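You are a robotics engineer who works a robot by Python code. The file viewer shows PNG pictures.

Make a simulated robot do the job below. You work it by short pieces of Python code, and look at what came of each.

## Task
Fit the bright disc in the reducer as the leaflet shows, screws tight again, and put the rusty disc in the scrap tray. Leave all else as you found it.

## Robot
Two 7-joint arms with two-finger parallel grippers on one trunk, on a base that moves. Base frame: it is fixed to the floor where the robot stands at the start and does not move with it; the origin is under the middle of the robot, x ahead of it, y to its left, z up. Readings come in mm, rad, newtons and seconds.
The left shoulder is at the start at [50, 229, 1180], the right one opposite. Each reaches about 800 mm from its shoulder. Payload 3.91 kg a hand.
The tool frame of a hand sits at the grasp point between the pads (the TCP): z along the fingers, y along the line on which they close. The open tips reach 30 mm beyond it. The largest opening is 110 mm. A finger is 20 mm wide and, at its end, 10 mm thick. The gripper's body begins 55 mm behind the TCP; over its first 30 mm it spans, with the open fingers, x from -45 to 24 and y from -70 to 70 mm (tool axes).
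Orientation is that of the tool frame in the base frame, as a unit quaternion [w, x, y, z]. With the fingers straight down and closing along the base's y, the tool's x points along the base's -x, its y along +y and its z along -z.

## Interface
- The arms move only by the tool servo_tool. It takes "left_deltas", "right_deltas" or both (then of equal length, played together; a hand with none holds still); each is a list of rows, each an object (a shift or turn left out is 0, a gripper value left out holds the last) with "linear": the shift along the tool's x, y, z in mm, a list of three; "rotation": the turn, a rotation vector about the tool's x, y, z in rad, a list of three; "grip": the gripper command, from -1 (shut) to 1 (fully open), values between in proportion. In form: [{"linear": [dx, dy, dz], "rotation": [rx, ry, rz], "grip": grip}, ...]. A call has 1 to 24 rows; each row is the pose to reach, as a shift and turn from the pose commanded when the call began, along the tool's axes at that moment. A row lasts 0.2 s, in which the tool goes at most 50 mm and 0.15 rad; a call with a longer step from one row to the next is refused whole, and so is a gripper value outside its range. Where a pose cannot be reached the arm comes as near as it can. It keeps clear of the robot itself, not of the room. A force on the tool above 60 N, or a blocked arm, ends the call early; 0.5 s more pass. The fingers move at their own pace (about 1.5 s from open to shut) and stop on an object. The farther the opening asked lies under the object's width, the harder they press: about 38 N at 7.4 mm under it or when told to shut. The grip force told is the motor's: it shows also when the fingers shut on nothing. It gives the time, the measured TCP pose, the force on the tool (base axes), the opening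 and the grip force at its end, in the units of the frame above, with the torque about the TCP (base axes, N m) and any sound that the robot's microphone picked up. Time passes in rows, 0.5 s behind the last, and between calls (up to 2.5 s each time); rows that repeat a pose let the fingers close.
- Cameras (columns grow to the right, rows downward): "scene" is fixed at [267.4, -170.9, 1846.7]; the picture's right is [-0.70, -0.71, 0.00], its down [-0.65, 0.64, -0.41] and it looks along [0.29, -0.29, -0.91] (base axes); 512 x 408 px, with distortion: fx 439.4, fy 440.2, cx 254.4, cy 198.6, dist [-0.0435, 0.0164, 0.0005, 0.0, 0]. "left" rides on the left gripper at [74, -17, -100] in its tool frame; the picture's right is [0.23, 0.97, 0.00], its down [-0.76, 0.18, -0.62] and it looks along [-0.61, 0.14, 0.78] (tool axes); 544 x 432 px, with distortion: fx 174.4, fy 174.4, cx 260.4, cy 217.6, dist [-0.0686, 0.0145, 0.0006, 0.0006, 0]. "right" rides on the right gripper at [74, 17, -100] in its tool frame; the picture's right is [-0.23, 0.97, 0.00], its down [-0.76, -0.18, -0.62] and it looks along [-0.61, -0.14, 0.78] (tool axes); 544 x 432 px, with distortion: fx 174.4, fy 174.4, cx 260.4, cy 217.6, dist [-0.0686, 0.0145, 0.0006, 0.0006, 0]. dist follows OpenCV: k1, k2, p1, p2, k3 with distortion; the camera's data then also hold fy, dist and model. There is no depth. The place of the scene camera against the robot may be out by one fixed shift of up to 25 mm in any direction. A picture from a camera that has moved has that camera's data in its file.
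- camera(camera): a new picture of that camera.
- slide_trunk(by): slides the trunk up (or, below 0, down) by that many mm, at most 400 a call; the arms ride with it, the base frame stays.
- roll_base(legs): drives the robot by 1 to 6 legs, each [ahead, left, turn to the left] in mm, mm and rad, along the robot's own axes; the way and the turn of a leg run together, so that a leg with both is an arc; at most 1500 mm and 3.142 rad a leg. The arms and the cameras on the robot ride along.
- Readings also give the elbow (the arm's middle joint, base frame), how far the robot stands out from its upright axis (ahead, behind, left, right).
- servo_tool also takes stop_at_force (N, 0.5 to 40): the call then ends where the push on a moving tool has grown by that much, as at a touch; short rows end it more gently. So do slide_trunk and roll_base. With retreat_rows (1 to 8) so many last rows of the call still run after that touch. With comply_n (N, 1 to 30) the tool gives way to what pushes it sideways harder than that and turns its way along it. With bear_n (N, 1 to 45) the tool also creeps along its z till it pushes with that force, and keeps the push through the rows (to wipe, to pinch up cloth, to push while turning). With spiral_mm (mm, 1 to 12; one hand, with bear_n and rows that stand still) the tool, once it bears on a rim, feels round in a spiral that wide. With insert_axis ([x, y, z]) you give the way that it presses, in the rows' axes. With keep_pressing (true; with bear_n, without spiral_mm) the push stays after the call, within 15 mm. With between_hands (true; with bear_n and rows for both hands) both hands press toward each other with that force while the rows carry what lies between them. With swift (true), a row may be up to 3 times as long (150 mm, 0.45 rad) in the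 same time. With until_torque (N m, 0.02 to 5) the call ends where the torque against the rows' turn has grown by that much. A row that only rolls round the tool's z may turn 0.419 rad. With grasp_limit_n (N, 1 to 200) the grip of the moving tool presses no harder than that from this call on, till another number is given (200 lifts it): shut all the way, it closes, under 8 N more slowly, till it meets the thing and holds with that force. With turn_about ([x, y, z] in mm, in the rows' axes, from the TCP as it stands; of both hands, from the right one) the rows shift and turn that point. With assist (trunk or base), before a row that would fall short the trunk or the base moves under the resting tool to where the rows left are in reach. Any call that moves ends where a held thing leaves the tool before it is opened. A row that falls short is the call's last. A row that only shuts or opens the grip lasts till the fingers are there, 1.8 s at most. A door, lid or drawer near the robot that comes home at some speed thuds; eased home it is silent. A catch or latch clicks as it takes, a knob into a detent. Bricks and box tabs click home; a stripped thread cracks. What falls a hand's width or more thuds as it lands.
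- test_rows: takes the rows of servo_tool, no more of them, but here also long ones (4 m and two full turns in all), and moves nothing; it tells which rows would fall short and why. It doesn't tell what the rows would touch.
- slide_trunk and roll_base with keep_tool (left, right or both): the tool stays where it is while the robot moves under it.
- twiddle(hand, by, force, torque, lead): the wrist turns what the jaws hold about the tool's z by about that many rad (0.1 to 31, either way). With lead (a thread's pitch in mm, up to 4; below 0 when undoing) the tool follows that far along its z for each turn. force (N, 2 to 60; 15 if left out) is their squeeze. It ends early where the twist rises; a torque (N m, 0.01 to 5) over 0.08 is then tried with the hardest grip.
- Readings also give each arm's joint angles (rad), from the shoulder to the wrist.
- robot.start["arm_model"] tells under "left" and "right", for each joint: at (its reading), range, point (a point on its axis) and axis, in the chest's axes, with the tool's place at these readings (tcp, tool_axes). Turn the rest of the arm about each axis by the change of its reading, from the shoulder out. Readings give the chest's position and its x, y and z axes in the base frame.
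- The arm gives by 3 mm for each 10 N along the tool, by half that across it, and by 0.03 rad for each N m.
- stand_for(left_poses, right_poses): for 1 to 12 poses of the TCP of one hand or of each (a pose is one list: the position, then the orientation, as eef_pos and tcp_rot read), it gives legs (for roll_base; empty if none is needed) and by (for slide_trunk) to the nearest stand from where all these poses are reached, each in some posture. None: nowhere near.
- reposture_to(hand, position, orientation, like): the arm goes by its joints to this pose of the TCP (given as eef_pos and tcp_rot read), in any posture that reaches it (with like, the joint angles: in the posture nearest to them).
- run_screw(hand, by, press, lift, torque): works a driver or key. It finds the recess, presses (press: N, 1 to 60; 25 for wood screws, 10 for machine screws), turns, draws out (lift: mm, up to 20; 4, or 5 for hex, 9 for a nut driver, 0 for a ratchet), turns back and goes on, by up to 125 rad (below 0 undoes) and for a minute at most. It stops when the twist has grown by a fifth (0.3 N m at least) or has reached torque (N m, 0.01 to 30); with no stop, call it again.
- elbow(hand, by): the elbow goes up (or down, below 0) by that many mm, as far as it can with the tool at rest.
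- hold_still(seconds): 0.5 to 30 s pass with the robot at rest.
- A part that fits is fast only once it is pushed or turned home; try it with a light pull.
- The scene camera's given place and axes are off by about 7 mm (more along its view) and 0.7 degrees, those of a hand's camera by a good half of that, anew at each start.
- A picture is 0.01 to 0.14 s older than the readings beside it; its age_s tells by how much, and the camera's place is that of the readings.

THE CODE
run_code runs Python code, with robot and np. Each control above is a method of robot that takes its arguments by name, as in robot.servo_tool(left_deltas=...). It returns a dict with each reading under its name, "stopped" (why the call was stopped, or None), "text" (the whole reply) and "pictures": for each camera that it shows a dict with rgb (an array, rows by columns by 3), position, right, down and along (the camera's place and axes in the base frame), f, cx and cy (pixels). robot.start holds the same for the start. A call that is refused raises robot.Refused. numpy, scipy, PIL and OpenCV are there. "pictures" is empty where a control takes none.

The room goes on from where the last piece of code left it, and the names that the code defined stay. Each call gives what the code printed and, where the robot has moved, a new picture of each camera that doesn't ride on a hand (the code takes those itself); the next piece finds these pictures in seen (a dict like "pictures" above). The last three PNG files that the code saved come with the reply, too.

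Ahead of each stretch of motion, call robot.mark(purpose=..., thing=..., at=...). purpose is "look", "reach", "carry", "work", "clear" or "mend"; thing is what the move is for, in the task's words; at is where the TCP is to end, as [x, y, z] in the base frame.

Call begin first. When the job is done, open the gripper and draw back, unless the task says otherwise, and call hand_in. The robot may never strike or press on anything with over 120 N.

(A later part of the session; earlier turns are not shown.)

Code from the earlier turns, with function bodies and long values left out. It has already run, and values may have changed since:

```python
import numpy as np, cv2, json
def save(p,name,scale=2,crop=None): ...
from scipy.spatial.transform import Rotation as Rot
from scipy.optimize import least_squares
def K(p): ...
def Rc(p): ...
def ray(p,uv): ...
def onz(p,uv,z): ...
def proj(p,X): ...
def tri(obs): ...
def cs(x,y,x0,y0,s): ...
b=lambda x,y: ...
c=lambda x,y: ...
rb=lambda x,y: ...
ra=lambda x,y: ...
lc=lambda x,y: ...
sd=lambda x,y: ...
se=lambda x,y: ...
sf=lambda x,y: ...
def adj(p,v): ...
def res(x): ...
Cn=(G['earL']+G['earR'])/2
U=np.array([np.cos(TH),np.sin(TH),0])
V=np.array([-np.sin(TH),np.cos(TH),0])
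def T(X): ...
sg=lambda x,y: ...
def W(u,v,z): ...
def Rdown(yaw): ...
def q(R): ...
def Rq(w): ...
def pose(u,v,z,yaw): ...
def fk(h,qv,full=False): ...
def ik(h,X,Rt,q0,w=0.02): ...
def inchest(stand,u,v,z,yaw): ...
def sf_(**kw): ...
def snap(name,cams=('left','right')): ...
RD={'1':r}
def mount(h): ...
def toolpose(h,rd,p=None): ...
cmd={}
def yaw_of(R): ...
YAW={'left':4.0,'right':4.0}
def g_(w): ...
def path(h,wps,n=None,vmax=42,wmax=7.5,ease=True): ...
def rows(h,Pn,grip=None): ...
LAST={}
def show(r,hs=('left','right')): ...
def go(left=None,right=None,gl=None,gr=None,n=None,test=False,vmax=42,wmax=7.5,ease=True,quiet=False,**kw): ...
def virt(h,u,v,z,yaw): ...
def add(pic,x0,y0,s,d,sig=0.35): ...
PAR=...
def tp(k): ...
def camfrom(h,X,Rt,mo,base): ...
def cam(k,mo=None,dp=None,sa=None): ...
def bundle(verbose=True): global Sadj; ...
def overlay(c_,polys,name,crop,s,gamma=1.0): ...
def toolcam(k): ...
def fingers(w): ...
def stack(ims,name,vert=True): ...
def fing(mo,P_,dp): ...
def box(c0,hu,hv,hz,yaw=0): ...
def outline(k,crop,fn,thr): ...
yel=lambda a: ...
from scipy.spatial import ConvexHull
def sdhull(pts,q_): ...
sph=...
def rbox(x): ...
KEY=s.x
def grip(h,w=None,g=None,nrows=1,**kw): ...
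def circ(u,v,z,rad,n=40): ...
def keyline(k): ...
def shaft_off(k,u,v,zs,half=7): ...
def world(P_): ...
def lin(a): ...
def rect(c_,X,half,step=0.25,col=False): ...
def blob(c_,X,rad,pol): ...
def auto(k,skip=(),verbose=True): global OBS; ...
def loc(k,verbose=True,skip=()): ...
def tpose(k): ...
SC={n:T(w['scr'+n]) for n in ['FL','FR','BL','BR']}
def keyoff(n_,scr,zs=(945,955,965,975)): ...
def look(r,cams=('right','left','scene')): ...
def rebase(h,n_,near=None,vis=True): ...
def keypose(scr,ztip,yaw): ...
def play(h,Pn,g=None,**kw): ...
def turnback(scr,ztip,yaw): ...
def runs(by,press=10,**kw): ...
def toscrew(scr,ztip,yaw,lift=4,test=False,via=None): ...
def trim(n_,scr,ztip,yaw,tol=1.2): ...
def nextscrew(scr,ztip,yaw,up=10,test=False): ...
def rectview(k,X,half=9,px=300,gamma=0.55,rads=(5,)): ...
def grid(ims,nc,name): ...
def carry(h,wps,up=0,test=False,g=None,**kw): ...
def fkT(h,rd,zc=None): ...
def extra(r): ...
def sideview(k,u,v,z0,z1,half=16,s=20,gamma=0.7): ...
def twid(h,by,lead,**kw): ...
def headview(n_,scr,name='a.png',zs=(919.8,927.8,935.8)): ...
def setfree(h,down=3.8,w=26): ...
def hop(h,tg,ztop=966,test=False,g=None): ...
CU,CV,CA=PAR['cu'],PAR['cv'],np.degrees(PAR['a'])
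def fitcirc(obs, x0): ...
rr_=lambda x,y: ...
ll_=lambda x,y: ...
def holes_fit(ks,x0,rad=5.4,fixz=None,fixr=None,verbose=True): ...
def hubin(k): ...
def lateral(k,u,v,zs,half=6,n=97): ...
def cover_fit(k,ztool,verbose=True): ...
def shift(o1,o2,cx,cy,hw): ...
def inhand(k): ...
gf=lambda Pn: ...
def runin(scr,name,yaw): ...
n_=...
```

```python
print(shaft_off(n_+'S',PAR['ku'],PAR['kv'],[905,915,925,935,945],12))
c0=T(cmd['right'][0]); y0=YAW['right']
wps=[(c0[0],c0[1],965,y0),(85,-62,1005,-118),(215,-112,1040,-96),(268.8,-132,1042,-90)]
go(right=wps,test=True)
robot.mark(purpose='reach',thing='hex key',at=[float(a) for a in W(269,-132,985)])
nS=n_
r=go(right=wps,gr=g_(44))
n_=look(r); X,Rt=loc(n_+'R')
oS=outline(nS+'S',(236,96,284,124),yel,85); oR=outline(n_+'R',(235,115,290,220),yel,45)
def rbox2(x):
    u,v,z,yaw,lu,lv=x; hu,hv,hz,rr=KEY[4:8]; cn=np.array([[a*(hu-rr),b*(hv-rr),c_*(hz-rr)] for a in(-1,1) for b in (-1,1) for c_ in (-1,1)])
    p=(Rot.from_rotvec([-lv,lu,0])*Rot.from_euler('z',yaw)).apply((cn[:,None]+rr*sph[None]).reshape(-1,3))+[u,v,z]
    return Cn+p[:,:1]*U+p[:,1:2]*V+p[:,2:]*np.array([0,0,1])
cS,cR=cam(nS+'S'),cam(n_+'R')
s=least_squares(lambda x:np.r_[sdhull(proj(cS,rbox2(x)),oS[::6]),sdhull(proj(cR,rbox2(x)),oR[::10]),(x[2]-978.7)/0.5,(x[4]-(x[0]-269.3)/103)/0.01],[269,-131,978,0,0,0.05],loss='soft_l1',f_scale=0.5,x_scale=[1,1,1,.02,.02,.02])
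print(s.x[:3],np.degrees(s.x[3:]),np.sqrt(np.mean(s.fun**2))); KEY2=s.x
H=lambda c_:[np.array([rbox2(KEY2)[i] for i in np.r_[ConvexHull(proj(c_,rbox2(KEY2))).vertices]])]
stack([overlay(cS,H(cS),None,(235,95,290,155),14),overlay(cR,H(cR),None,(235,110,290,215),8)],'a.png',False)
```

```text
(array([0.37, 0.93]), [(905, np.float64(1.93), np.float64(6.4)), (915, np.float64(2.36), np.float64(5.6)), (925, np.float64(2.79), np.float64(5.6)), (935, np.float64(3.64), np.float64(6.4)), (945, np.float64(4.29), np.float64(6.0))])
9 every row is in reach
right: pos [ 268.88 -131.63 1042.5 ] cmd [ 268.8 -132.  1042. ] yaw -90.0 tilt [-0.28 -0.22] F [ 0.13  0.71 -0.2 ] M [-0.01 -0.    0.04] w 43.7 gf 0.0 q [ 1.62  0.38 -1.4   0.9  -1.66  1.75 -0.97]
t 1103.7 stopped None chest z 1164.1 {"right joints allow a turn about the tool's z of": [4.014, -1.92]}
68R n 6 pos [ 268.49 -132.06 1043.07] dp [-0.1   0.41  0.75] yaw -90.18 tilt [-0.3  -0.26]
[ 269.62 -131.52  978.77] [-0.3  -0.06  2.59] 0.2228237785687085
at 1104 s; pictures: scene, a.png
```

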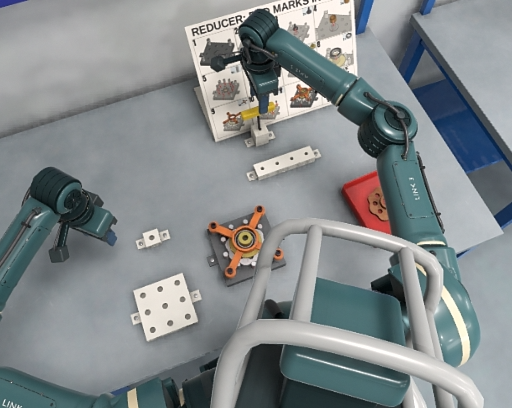

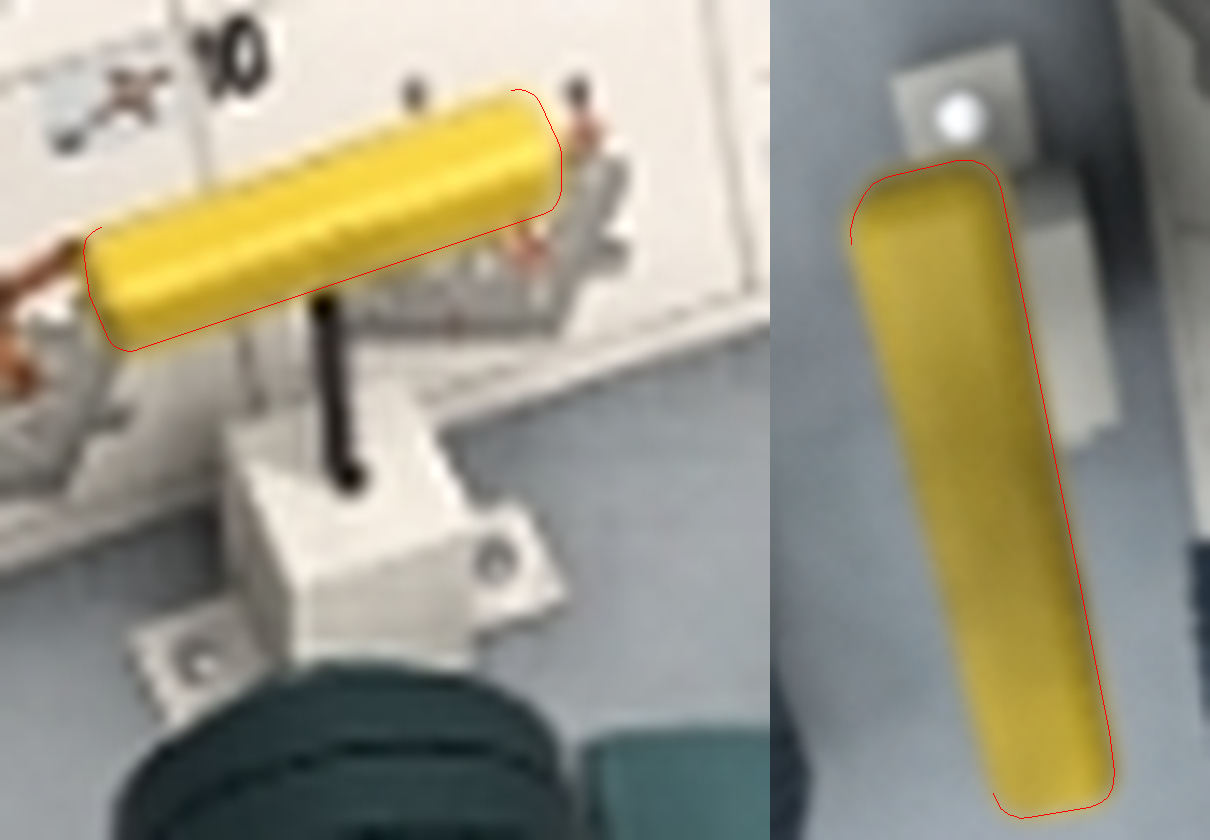

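```python
def rows_to(h,targets,g=None):
    X0,R0=cmd[h]; out=[]
    for X,R in targets:
        d=dict(linear=[float(a) for a in R0.inv().apply(X-X0)],rotation=[float(a) for a in (R0.inv()*R).as_rotvec()])
        if g is not None: d['grip']=float(g)
        out.append(d)
    return out
rebase('right',n_)
lean=np.radians(3.0); RK=Rot.from_rotvec(-lean*U)*Rdown(-90); print(np.degrees([RK.as_matrix()[:,2]@U,RK.as_matrix()[:,2]@V]))
XK=W(269.6,-130.6,985.5); zk=RK.as_matrix()[:,2]
tg=[(XK-zk*d,RK) for d in (44,24,8,0)]
r=robot.servo_tool(right_deltas=rows_to('right',tg,g_(34))); cmd['right']=tg[-1]; YAW['right']=-90; show(r,('right',))
r=grip('right',g=-1)
KG2=look(r,('right',)); loc(KG2+'R')
robot.mark(purpose='carry',thing='hex key to the back right screw',at=[float(a) for a in W(*keypose('BR',925,-45)[:3])])
c1=XK-zk*55
pre=[(XK-zk*d,RK) for d in (8,22,40,55)]
old=cmd['right']; cmd['right']=(c1,RK); t1=T(c1)
p=keypose('BR',927,-50); p=(SC['BR'][0],SC['BR'][1],p[2],p[3])
Pn=path('right',[(t1[0]-15,t1[1]+6,1062,-88),(100,-72,1070,-58),p],wmax=8.0,vmax=38); cmd['right']=old
Rl=[Rot.from_rotvec(-lean*U*max(0,1-(i+1)/3)) for i in range(len(Pn))]
tg=pre+[(W(*q_[:3]),Rl[i]*Rdown(q_[3])) for i,q_ in enumerate(Pn)]
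rw=rows_to('right',tg); print(robot.test_rows(right_deltas=rw)['text'])
r=robot.servo_tool(right_deltas=rw); cmd['right']=tg[-1]; YAW['right']=p[3]; show(r,('right',))
n_=look(r)
loc(n_+'L',False); X,Rt=loc(n_+'R')
def keyfit(n_,scr,zs=(935,945,955,965,975)):
    X,Rt=tpose(n_+'R'); res_={}
    for k in 'LS':
        nrm,o=shaft_off(n_+k,*SC[scr][:2],zs,9); res_[k]=(nrm,o); print(k,nrm,[(a,float(b_),float(c_)) for a,b_,c_ in o])
    return res_
kf=keyfit(n_,'BR')
stack([overlay(cam(n_+'L'),[keyline(n_+'R')],None,(50,200,130,280),10),overlay(cam(n_+'S'),[keyline(n_+'R')],None,(235,175,285,235),13)],'a.png',False)
```

```text
68R n 6 pos [ 268.49 -132.06 1043.07] dp [-0.11  0.41  0.75] yaw -90.18 tilt [-0.3  -0.26]
[ 0. -3.]
right: pos [ 268.38 -129.23  984.2 ] cmd [ 269.6 -130.6  985.5] yaw -89.6 tilt [ 0.15 -2.7 ] F [-0.46 -0.2  -0.2 ] M [-0.03 -0.01 -0.02] w 33.7 gf 0.0 q [ 1.53  0.37 -1.44  0.93 -1.71  1.67 -0.96]
t 1105.0 stopped None chest z 1164.1 {"right joints allow a turn about the tool's z of": [4.014, -1.92]}
right: pos [ 268.42 -129.32  984.4 ] cmd [ 269.6 -130.6  985.5] yaw -89.6 tilt [ 0.15 -2.7 ] F [0.68 0.19 0.1 ] M [ 0.01  0.04 -0.02] w 17.4 gf 38.3 q [ 1.53  0.37 -1.44  0.93 -1.71  1.67 -0.96]
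t 1105.8 stopped None chest z 1164.1 {'left_mean force': [-0.53, -0.08, 0.02], 'right_mean force': [-0.21, -0.14, 0.34], "right joints allow a turn about the tool's z of": [4.014, -1.92]}
69R n 4 pos [ 269.59 -129.76  984.41] dp [ 0.44 -0.71  0.08] yaw -89.59 tilt [ 0.16 -2.74]
every row is in reach
right: pos [  52.67  -54.19 1058.1 ] cmd [  54.39  -54.27 1058.5 ] yaw -49.8 tilt [0.39 0.14] F [0.79 0.45 0.  ] M [0.   0.   0.02] w 17.2 gf 38.3 q [ 1.65  0.59 -1.37  1.92 -1.43  1.77 -0.85]
t 1108.7 stopped None chest z 1159.7 {"right joints allow a turn about the tool's z of": [3.84, -2.094]}
70R n 9 pos [  52.99  -54.43 1057.37] dp [ 0.1  -0.07 -0.04] yaw -49.87 tilt [0.32 0.12]
L [0.99 0.11] [(935, 0.32, 5.1), (945, 0.48, 5.5), (955, 0.16, 5.5), (965, 0.16, 5.5), (975, 0.16, 5.5)]
S [0.37 0.93] [(935, 0.0, 7.7), (945, -0.96, 5.8), (955, -0.96, 5.8), (965, -0.96, 6.4), (975, -0.48, 7.4)]
at 1109 s; pictures: scene, a.png
```

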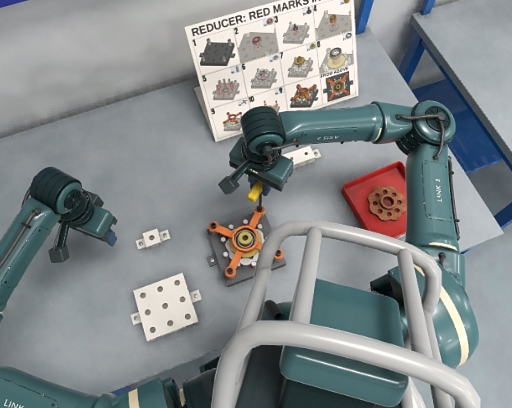

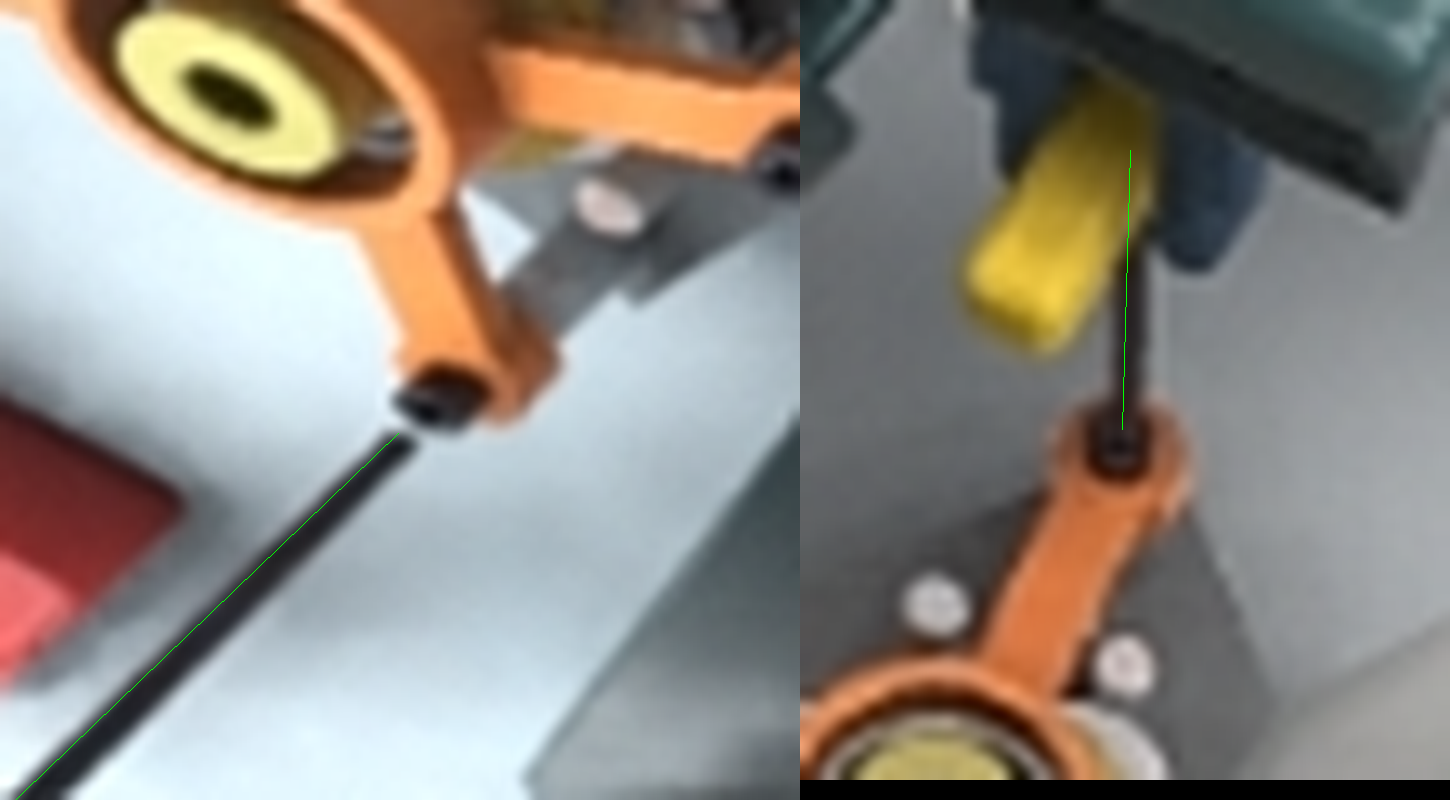

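```python
keyoff('70','BR')
headview('70','BR')
print(RD['70']['right_joint angles'])
X,Rt=tpose('70R'); print(T(X), T(X+Rt@np.array([-1.3,0,130.5])))
```

```text
70R n 9 pos [  52.99  -54.43 1057.36] dp [ 0.1  -0.07 -0.04] yaw -49.87 tilt [0.32 0.12]
shaft-screw [ 0.34 -1.1 ] in tool [-1.64  0.18 97.37]
[1.646, 0.588, -1.372, 1.922, -1.431, 1.772, -0.846]
[  52.99  -54.43 1057.36] [ 54.56 -55.15 926.87]
at 1109 s; pictures: a.png
```

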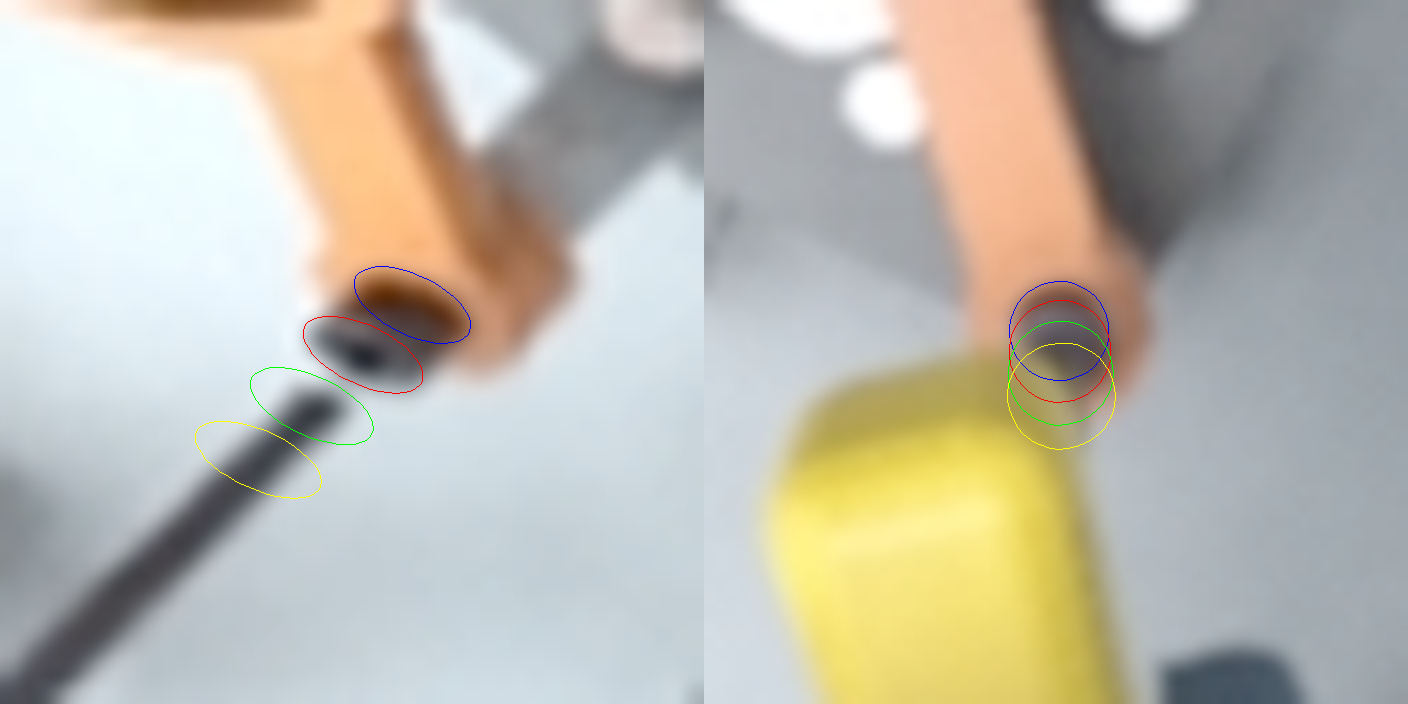

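```python
KOFF=np.array([-1.55,0.12,130.6]); KL=130.6
robot.mark(purpose='work',thing='back right screw',at=[float(a) for a in W(*keypose('BR',917,-50)[:3])])
trim('70','BR',925,-50,tol=0.8)
n_=runs(6.0,torque=1.0)
print(LAST['r']['stopped'],LAST['r']['right_joint angles'])
headview(n_,'BR')
```

```text
tip error [-0.42  1.   -1.77]
['turned: 0.332']
right: pos [  53.66  -54.2  1046.7 ] cmd [  54.39  -54.27 1058.5 ] yaw -134.0 tilt [0.94 1.07] F [0.09 0.04 0.1 ] M [-0.01  0.02  0.03] w 17.2 gf 37.5 q [ 1.65  0.6  -1.41  1.94 -1.45  1.72  0.62]
t 1128.3 stopped the grip bears no more twist chest z 1159.5 {'turned': 0.332}
71R n 17 pos [  55.39  -54.36 1046.9 ] dp [ 0.66 -0.61 -0.03] yaw -134.07 tilt [0.91 1.15]
tip [ 56.47 -52.94 916.3 ] yaw -134.06783954577824
the grip bears no more twist [1.649, 0.604, -1.408, 1.937, -1.447, 1.717, 0.616]
at 1128 s; pictures: scene, a.png
```

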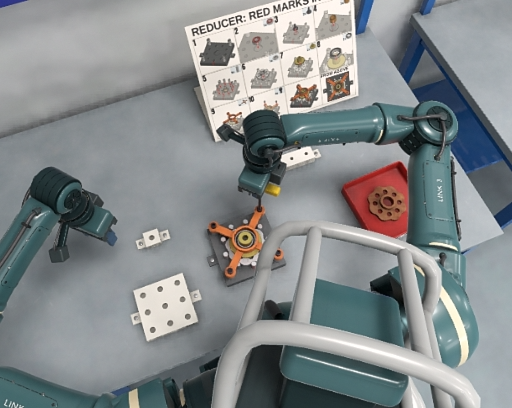

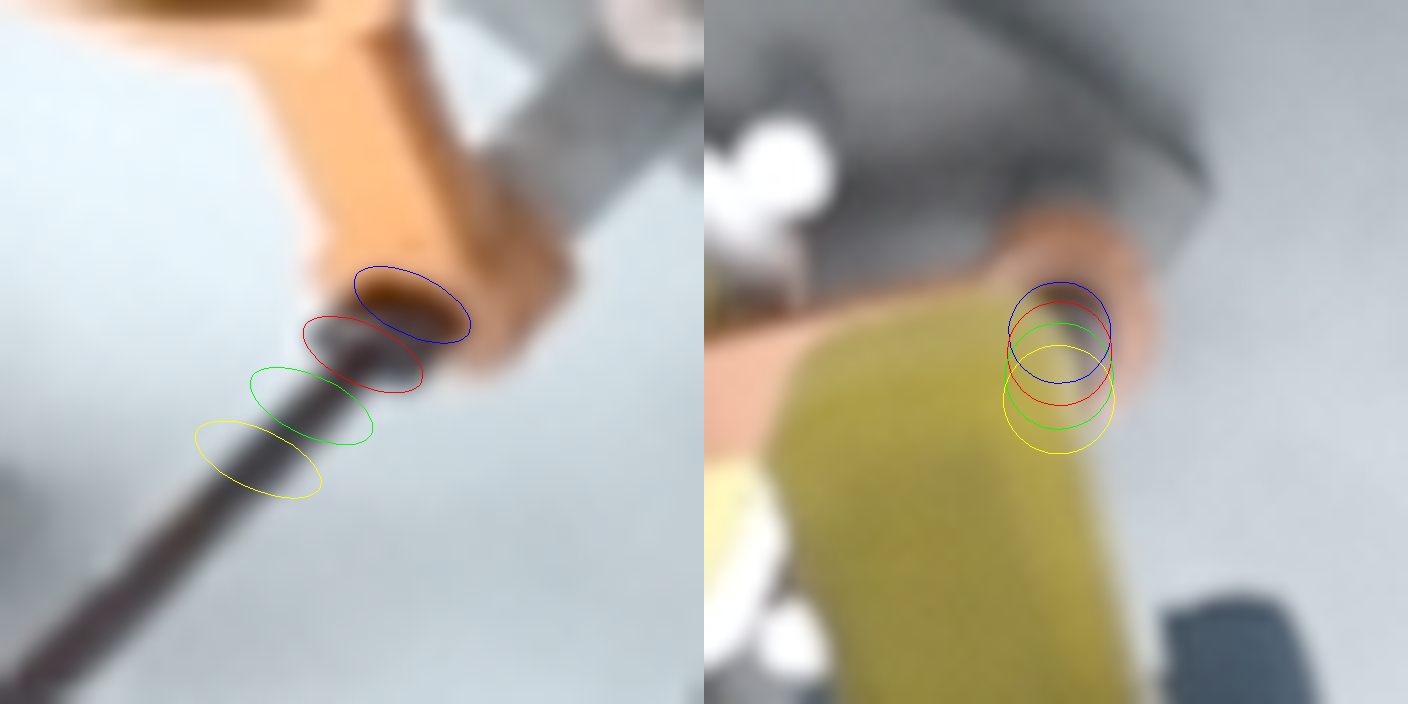

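```python
keyoff('71','BR')
keyfit('71','BR',(930,940,950,960,970,980,990))
X,Rt=tpose('71R'); print('tip in tool',Rt.T@(W(54.39,-54.27,916.3)-X))
X,Rt=tp('71R'); print('tip in tool raw',Rt.T@(W(54.39,-54.27,916.3)-X))
nextscrew('FL',925.5,-50,up=10,test=True)
print(cmd['right'][0],T(cmd['right'][0]))
```

```text
71R n 17 pos [  55.39  -54.36 1046.9 ] dp [ 0.66 -0.61 -0.03] yaw -134.07 tilt [0.91 1.15]
shaft-screw [0.43 0.37] in tool [-2.28 -0.51 86.87]
L [0.99 0.11] [(930, 0.64, 5.8), (940, 0.48, 5.5), (950, 0.48, 5.5), (960, 0.32, 5.8), (970, 0.32, 5.8), (980, 0.64, 5.8), (990, 0.48, 6.1)]
S [0.37 0.93] [(930, 0.96, 10.9), (940, 0.32, 5.8), (950, 0.32, 5.8), (960, 0.16, 5.5), (970, 0.48, 6.1), (980, 2.25, 10.9), (990, 0.64, 11.6)]
tip in tool [ -3.95  -0.45 130.54]
tip in tool raw [ -3.5    0.35 130.58]
15 every row is in reach
[ 564.22 -452.74 1046.9 ] [  55.39  -54.36 1046.9 ]
at 1128 s; pictures: scene
```

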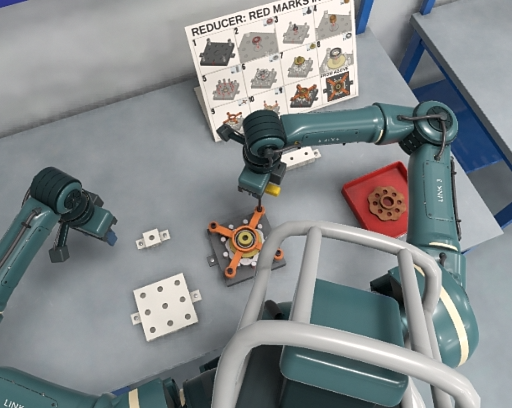

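```python
c_=cam('71L'); uv=proj(c_,W(CU,CV,915))[0].round().astype(int)
pl=[(circ(CU,CV,z,r_),col) for z,r_,col in [(920,30,(255,0,0)),(930,30,(0,255,0)),(920,10,(255,0,0)),(930,10,(0,255,0))]]
im=overlay(c_,pl,'a.png',(uv[0]-70,uv[1]-60,uv[0]+70,uv[1]+60),9,0.9)
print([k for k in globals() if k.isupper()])
```

```text
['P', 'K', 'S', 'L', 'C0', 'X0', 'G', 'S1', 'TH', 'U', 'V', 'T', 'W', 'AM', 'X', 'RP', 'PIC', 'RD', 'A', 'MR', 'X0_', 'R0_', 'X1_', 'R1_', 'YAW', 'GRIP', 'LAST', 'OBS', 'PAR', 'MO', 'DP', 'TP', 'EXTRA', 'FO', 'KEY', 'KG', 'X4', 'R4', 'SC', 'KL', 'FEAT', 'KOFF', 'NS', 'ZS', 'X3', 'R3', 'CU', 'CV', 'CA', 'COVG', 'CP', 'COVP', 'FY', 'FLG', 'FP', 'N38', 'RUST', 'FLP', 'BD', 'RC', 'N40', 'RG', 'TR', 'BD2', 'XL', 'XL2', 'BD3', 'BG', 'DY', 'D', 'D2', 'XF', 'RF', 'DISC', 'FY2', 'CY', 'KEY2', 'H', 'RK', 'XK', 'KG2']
at 1128 s; pictures: a.png
```

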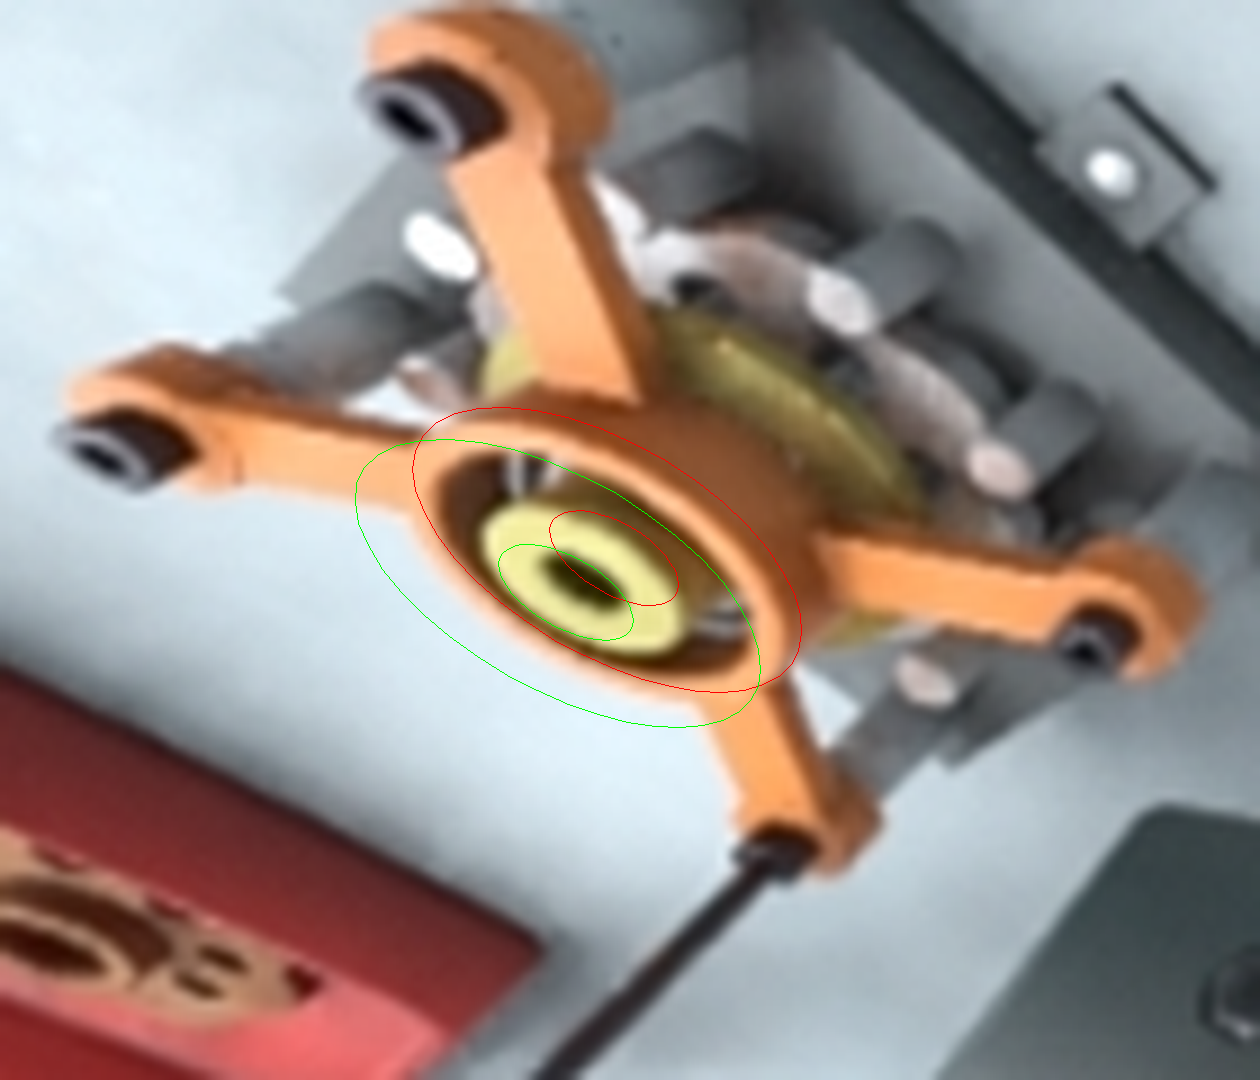

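```python
KOFF=np.array([-3.2,-0.2,130.5])
def across(scr,ztip,yaw,zmid=943,test=False):
    p=np.array(keypose(scr,ztip,yaw)); X,R=cmd['right']; a=np.r_[T(X-R.apply([0,0,10])),YAW['right']]
    m1=a+(p-a)*0.2; m2=a+(p-a)*0.8; m1[2]=m2[2]=zmid+KL
    return carry('right',[tuple(m1),tuple(m2),tuple(p)],up=10,test=test)
across('FL',925.5,-50,test=True)
robot.mark(purpose='reach',thing='front left screw',at=[float(a) for a in W(*keypose('FL',925.5,-50)[:3])])
r=across('FL',925.5,-50)
n_=look(r); keyoff(n_,'FL'); keyfit(n_,'FL',(932,940,950,960,970,980)); headview(n_,'FL')
```

```text
14 every row is in reach
right: pos [ -60.25   59.54 1054.8 ] cmd [ -60.14   59.22 1056.  ] yaw -50.2 tilt [-0.03 -0.11] F [-0.59 -0.15 -1.3 ] M [ 0.01 -0.05  0.02] w 17.3 gf 38.1 q [ 1.67  0.2  -1.37  2.01 -1.38  1.72 -0.36]
t 1131.6 stopped None chest z 1159.5 {"right joints allow a turn about the tool's z of": [4.189, -2.618]}
72R n 8 pos [ -60.     60.13 1055.83] dp [ 0.21 -0.09  0.81] yaw -50.15 tilt [-0.05 -0.07]
shaft-screw [-1.38 -1.75] in tool [-4.24 -2.91 95.84]
L [ 0.97 -0.25] [(932, 0.16, 6.8), (940, 0.0, 6.4), (950, -0.16, 6.8), (960, -0.32, 6.4), (970, -6.75, 4.5), (980, -1.61, 14.8)]
S [0.14 0.99] [(932, -1.12, 8.0), (940, 0.96, 5.1), (950, 0.96, 4.5), (960, -4.5, 5.8), (970, -3.7, 10.6), (980, -6.59, 4.8)]
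at 1132 s; pictures: scene, a.png
```

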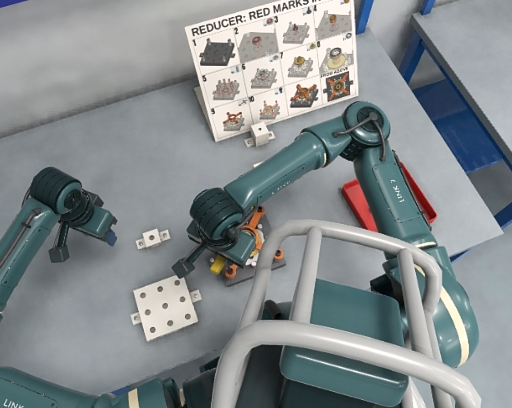

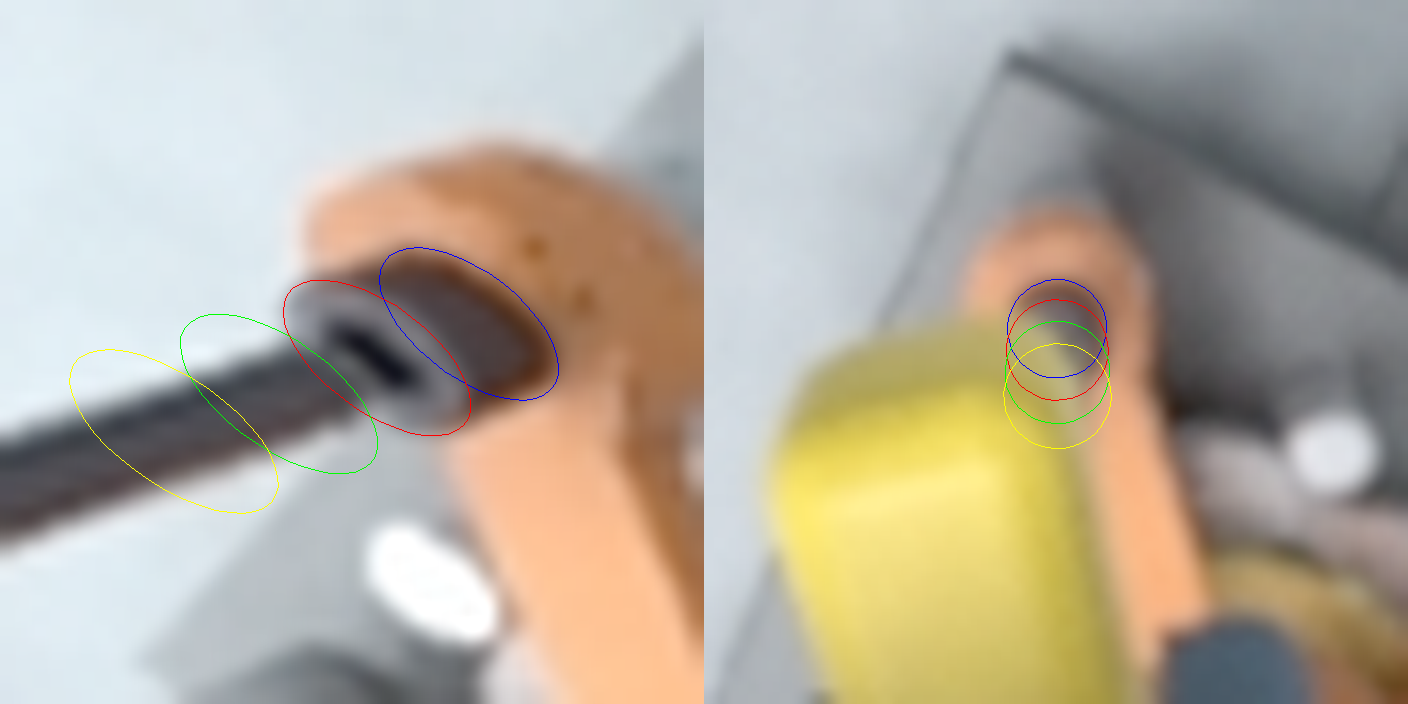

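```python
robot.mark(purpose='work',thing='front left screw',at=[float(a) for a in W(*keypose('FL',916.5,-50)[:3])])
trim('72','FL',925,-50,tol=0.8)
n_=runs(6.0,torque=1.0)
headview(n_,'FL')
X,Rt=tpose(n_+'R'); print('tip in tool',Rt.T@(W(*SC['FL'][:2],916.3)-X))
X,Rt=tp(n_+'R'); print('tip in tool raw',Rt.T@(W(*SC['FL'][:2],916.3)-X))
```

```text
tip error [-0.01 -0.74 -0.34]
['turned: 0.576']
right: pos [ -57.95   57.26 1048.5 ] cmd [ -60.14   59.22 1056.  ] yaw -134.5 tilt [0.91 0.9 ] F [1.08 0.03 0.  ] M [ 0.04 -0.01  0.  ] w 17.4 gf 38.3 q [ 1.74  0.23 -1.45  2.04 -1.38  1.62  1.1 ]
t 1151.1 stopped the grip bears no more twist chest z 1159.4 {'turned': 0.576}
73R n 19 pos [ -57.67   57.44 1046.64] dp [ 0.22 -0.59  0.03] yaw -134.41 tilt [0.99 0.89]
tip [-57.8   57.32 916.1 ] yaw -134.4114772672195
tip in tool [ -3.98  -0.04 130.28]
tip in tool raw [ -4.01   0.72 130.25]
at 1151 s; pictures: scene, a.png
```

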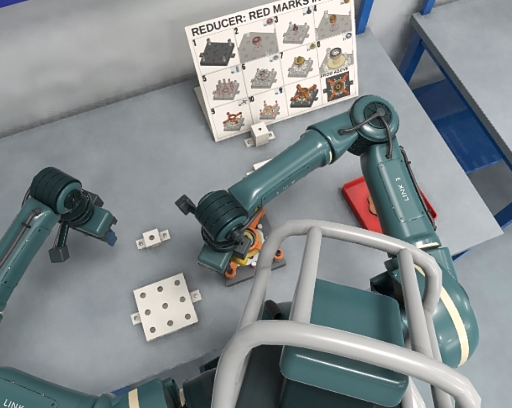

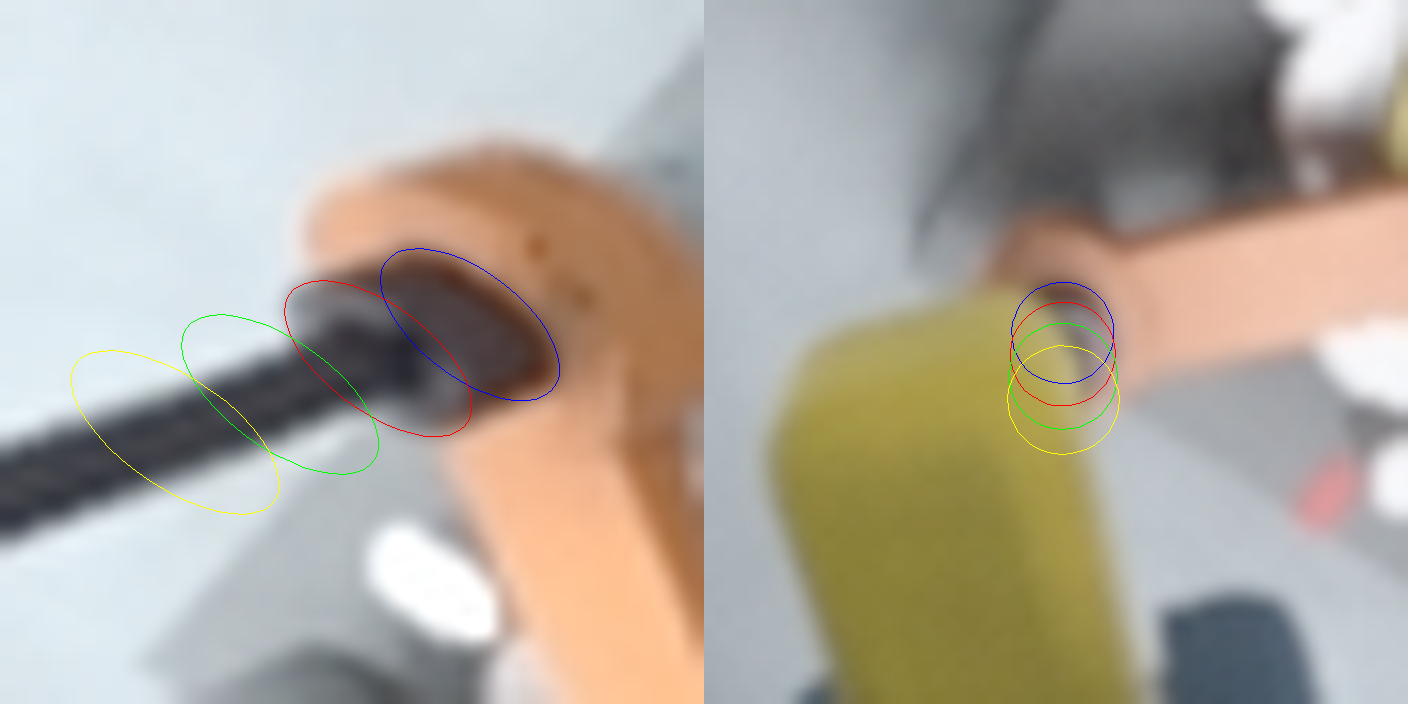

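```python
KOFF=np.array([-3.4,-0.1,130.4])
across('FR',925.5,-50,zmid=932,test=True)
robot.mark(purpose='reach',thing='front right screw',at=[float(a) for a in W(*keypose('FR',925.5,-50)[:3])])
r=across('FR',925.5,-50,zmid=932)
n_=look(r); keyoff(n_,'FR',(940,948,956)); keyfit(n_,'FR',(932,940,950,960,970,980)); headview(n_,'FR')
X,Rt=tpose(n_+'R'); print('tip err',T(X+Rt@KOFF)[:2]-SC['FR'][:2],T(X+Rt@KOFF)[2])
```

```text
14 every row is in reach
right: pos [ -59.63  -51.98 1055.3 ] cmd [ -59.49  -52.46 1055.9 ] yaw -49.9 tilt [-0.16 -0.2 ] F [ 0.89 -0.05 -1.3 ] M [ 0.   -0.01 -0.01] w 17.3 gf 38.2 q [ 1.65  0.58 -1.32  2.29 -1.32  1.75 -0.47]
t 1154.4 stopped None chest z 1160.6 {"right joints allow a turn about the tool's z of": [4.363, -2.443]}
74R n 8 pos [ -59.01  -51.35 1055.13] dp [-0.05  0.09 -0.09] yaw -49.91 tilt [-0.17 -0.27]
shaft-screw [-3.77  1.08] in tool [ -0.52  -2.81 107.15]
L [ 0.98 -0.18] [(932, -0.16, 6.1), (940, -3.21, 11.6), (950, -1.45, 15.1), (960, -9.0, 0.0), (970, -9.0, 0.0), (980, -9.0, 0.0)]
S [0.5  0.87] [(932, -0.8, 8.0), (940, -0.32, 5.1), (950, -1.12, 3.5), (960, -2.09, 4.2), (970, -8.04, 1.9), (980, -6.75, 4.5)]
tip err [0.09 0.51] 924.7368564283831
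at 1154 s; pictures: scene, a.png
```

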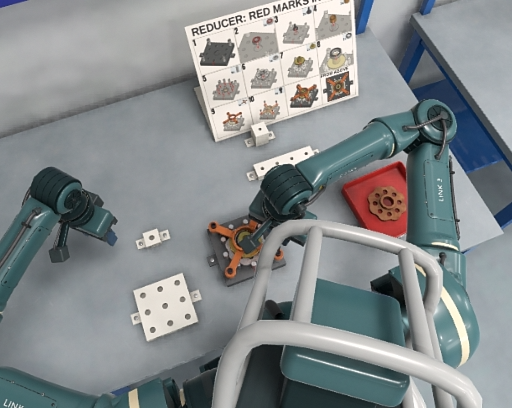

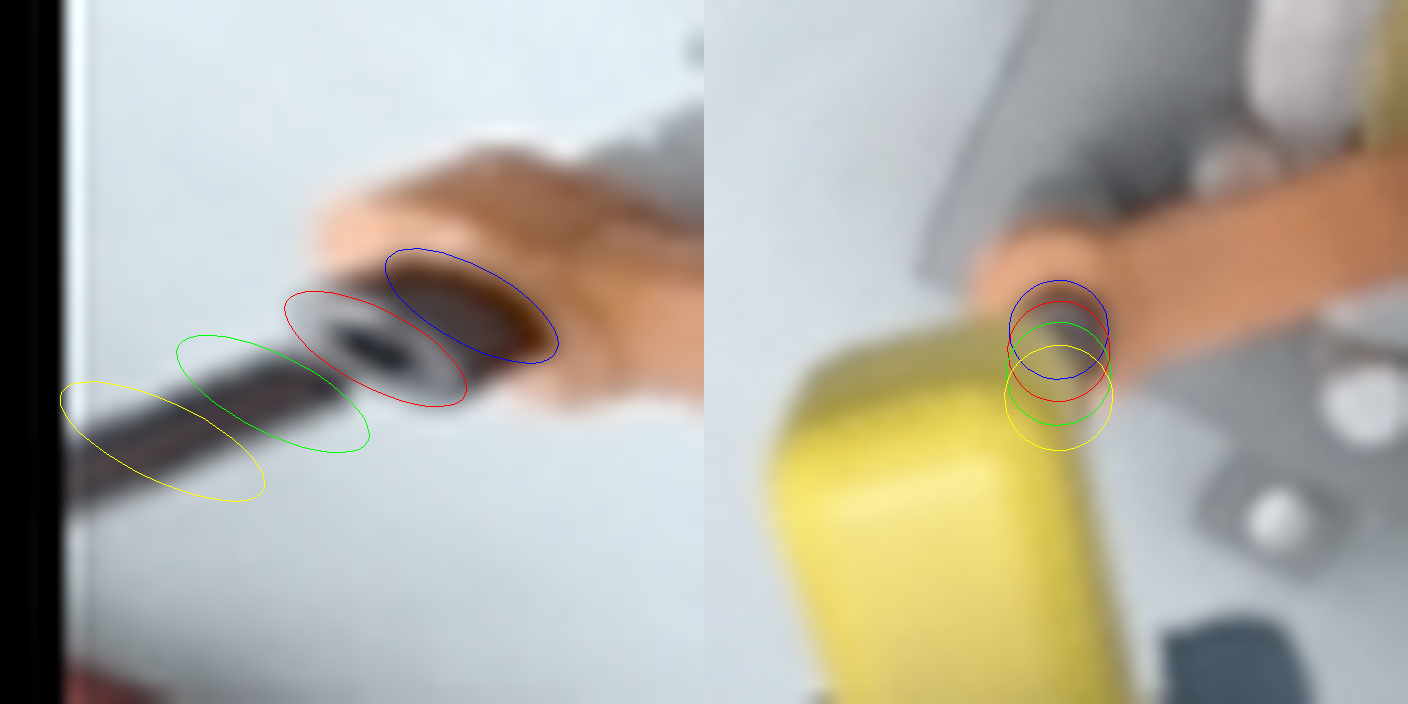

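```python
robot.mark(purpose='work',thing='front right screw',at=[float(a) for a in W(*keypose('FR',916.5,-50)[:3])])
n_=runs(6.0,torque=1.0)
headview(n_,'FR')
X,Rt=tpose(n_+'R'); print('tip in tool',Rt.T@(W(*SC['FR'][:2],916.3)-X))
X,Rt=tp(n_+'R'); print('tip in tool raw',Rt.T@(W(*SC['FR'][:2],916.3)-X))
```

```text
['left_mean force: [-0.02, -0.02, 0.01]', 'right_mean force: [0.26, -0.18, -1.48]', 'turned: 0.0']
right: pos [ -57.06  -54.14 1047.6 ] cmd [ -59.49  -52.46 1055.9 ] yaw -98.6 tilt [0.22 1.42] F [-0.56 -0.46  0.2 ] M [0.01 0.   0.03] w 17.3 gf 38.0 q [ 1.6   0.61 -1.3   2.31 -1.37  1.74  0.37]
t 1217.1 stopped the bit has found no recess chest z 1161.4 {'left_mean force': [-0.02, -0.02, 0.01], 'right_mean force': [0.26, -0.18, -1.48], 'turned': 0.0}
75R n 12 pos [ -57.53  -54.36 1046.9 ] dp [0.08 0.34 0.31] yaw -98.32 tilt [0.26 1.32]
tip [-57.53 -54.71 916.46] yaw -98.3240040148021
tip in tool [ -3.8    0.11 130.55]
tip in tool raw [ -3.51   0.19 130.25]
at 1217 s; pictures: scene, a.png
```

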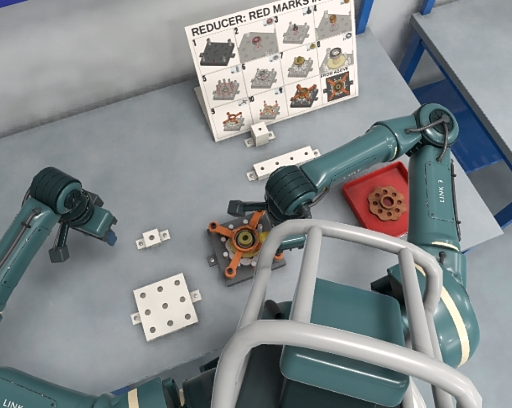

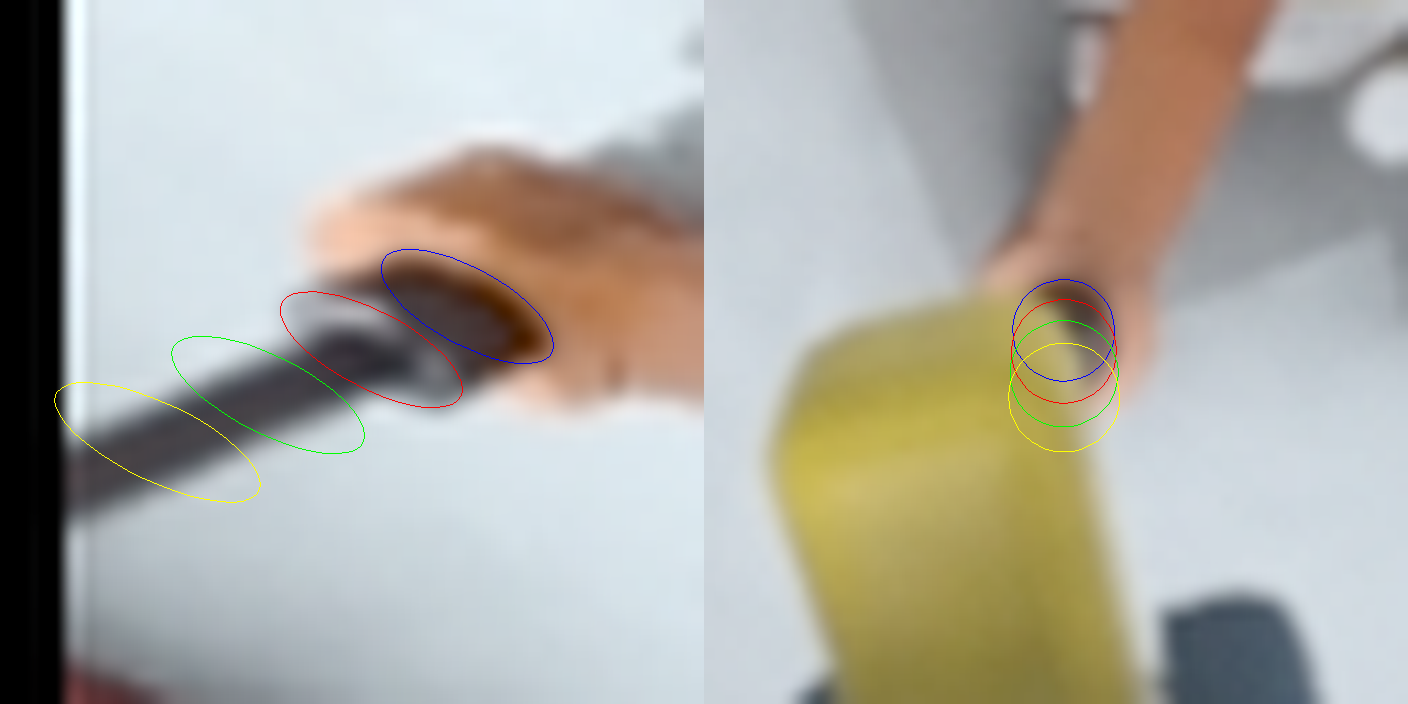

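```python
def wrench(scr,ang,tq,step=0.04,n_id=None,bear=8):
    X,Rt=tpose(n_id+'R'); tip=Rt.T@(W(*SC[scr][:2],916.3)-X); ax=Rt.T@np.array([0,0,-1.0])
    N=int(np.ceil(abs(ang)/step)); rw=[dict(rotation=[float(a) for a in ax*ang*(i+1)/N]) for i in range(N)]
    kw=dict(bear_n=bear) if bear else {}
    r=robot.servo_tool(right_deltas=rw,turn_about=[float(a) for a in tip],until_torque=tq,**kw); LAST['r']=r
    print([l for l in r['text'].split('\n') if l.split(':')[0] not in robot.start]); show(r,('right',)); return r
robot.mark(purpose='work',thing='front right screw',at=[float(a) for a in cmd['right'][0]])
r=wrench('FR',0.95,0.65,n_id='75')
n_=look(r); loc(n_+'L',False); loc(n_+'R'); headview(n_,'FR')
```

```text
["right joints allow a turn about the tool's z of: [2.443, -3.665]", 'stopped in row 8 (right hand): the torque grew by the amount asked; the commanded pose is now the measured one']
right: pos [ -56.56  -54.03 1047.5 ] cmd [ -57.53  -54.36 1046.9 ] yaw -112.5 tilt [0.39 1.38] F [0.84 0.58 0.  ] M [-0.02 -0.04  0.12] w 17.4 gf 37.9 q [ 1.61  0.62 -1.31  2.31 -1.37  1.73  0.61]
t 1220.7 stopped stopped in row 8 (right hand): the torque grew by the amount asked; the commanded pose is now the measured one chest z 1161.2 {"right joints allow a turn about the tool's z of": [2.443, -3.665], 'stopped in row 8 (right hand)': 'the torque grew by the amount asked; the commanded pose is now the measured one'}
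76R n 11 pos [ -56.81  -54.5  1046.49] dp [ 0.42  0.09 -0.01] yaw -112.49 tilt [0.46 1.34]
at 1221 s; pictures: scene, a.png
```

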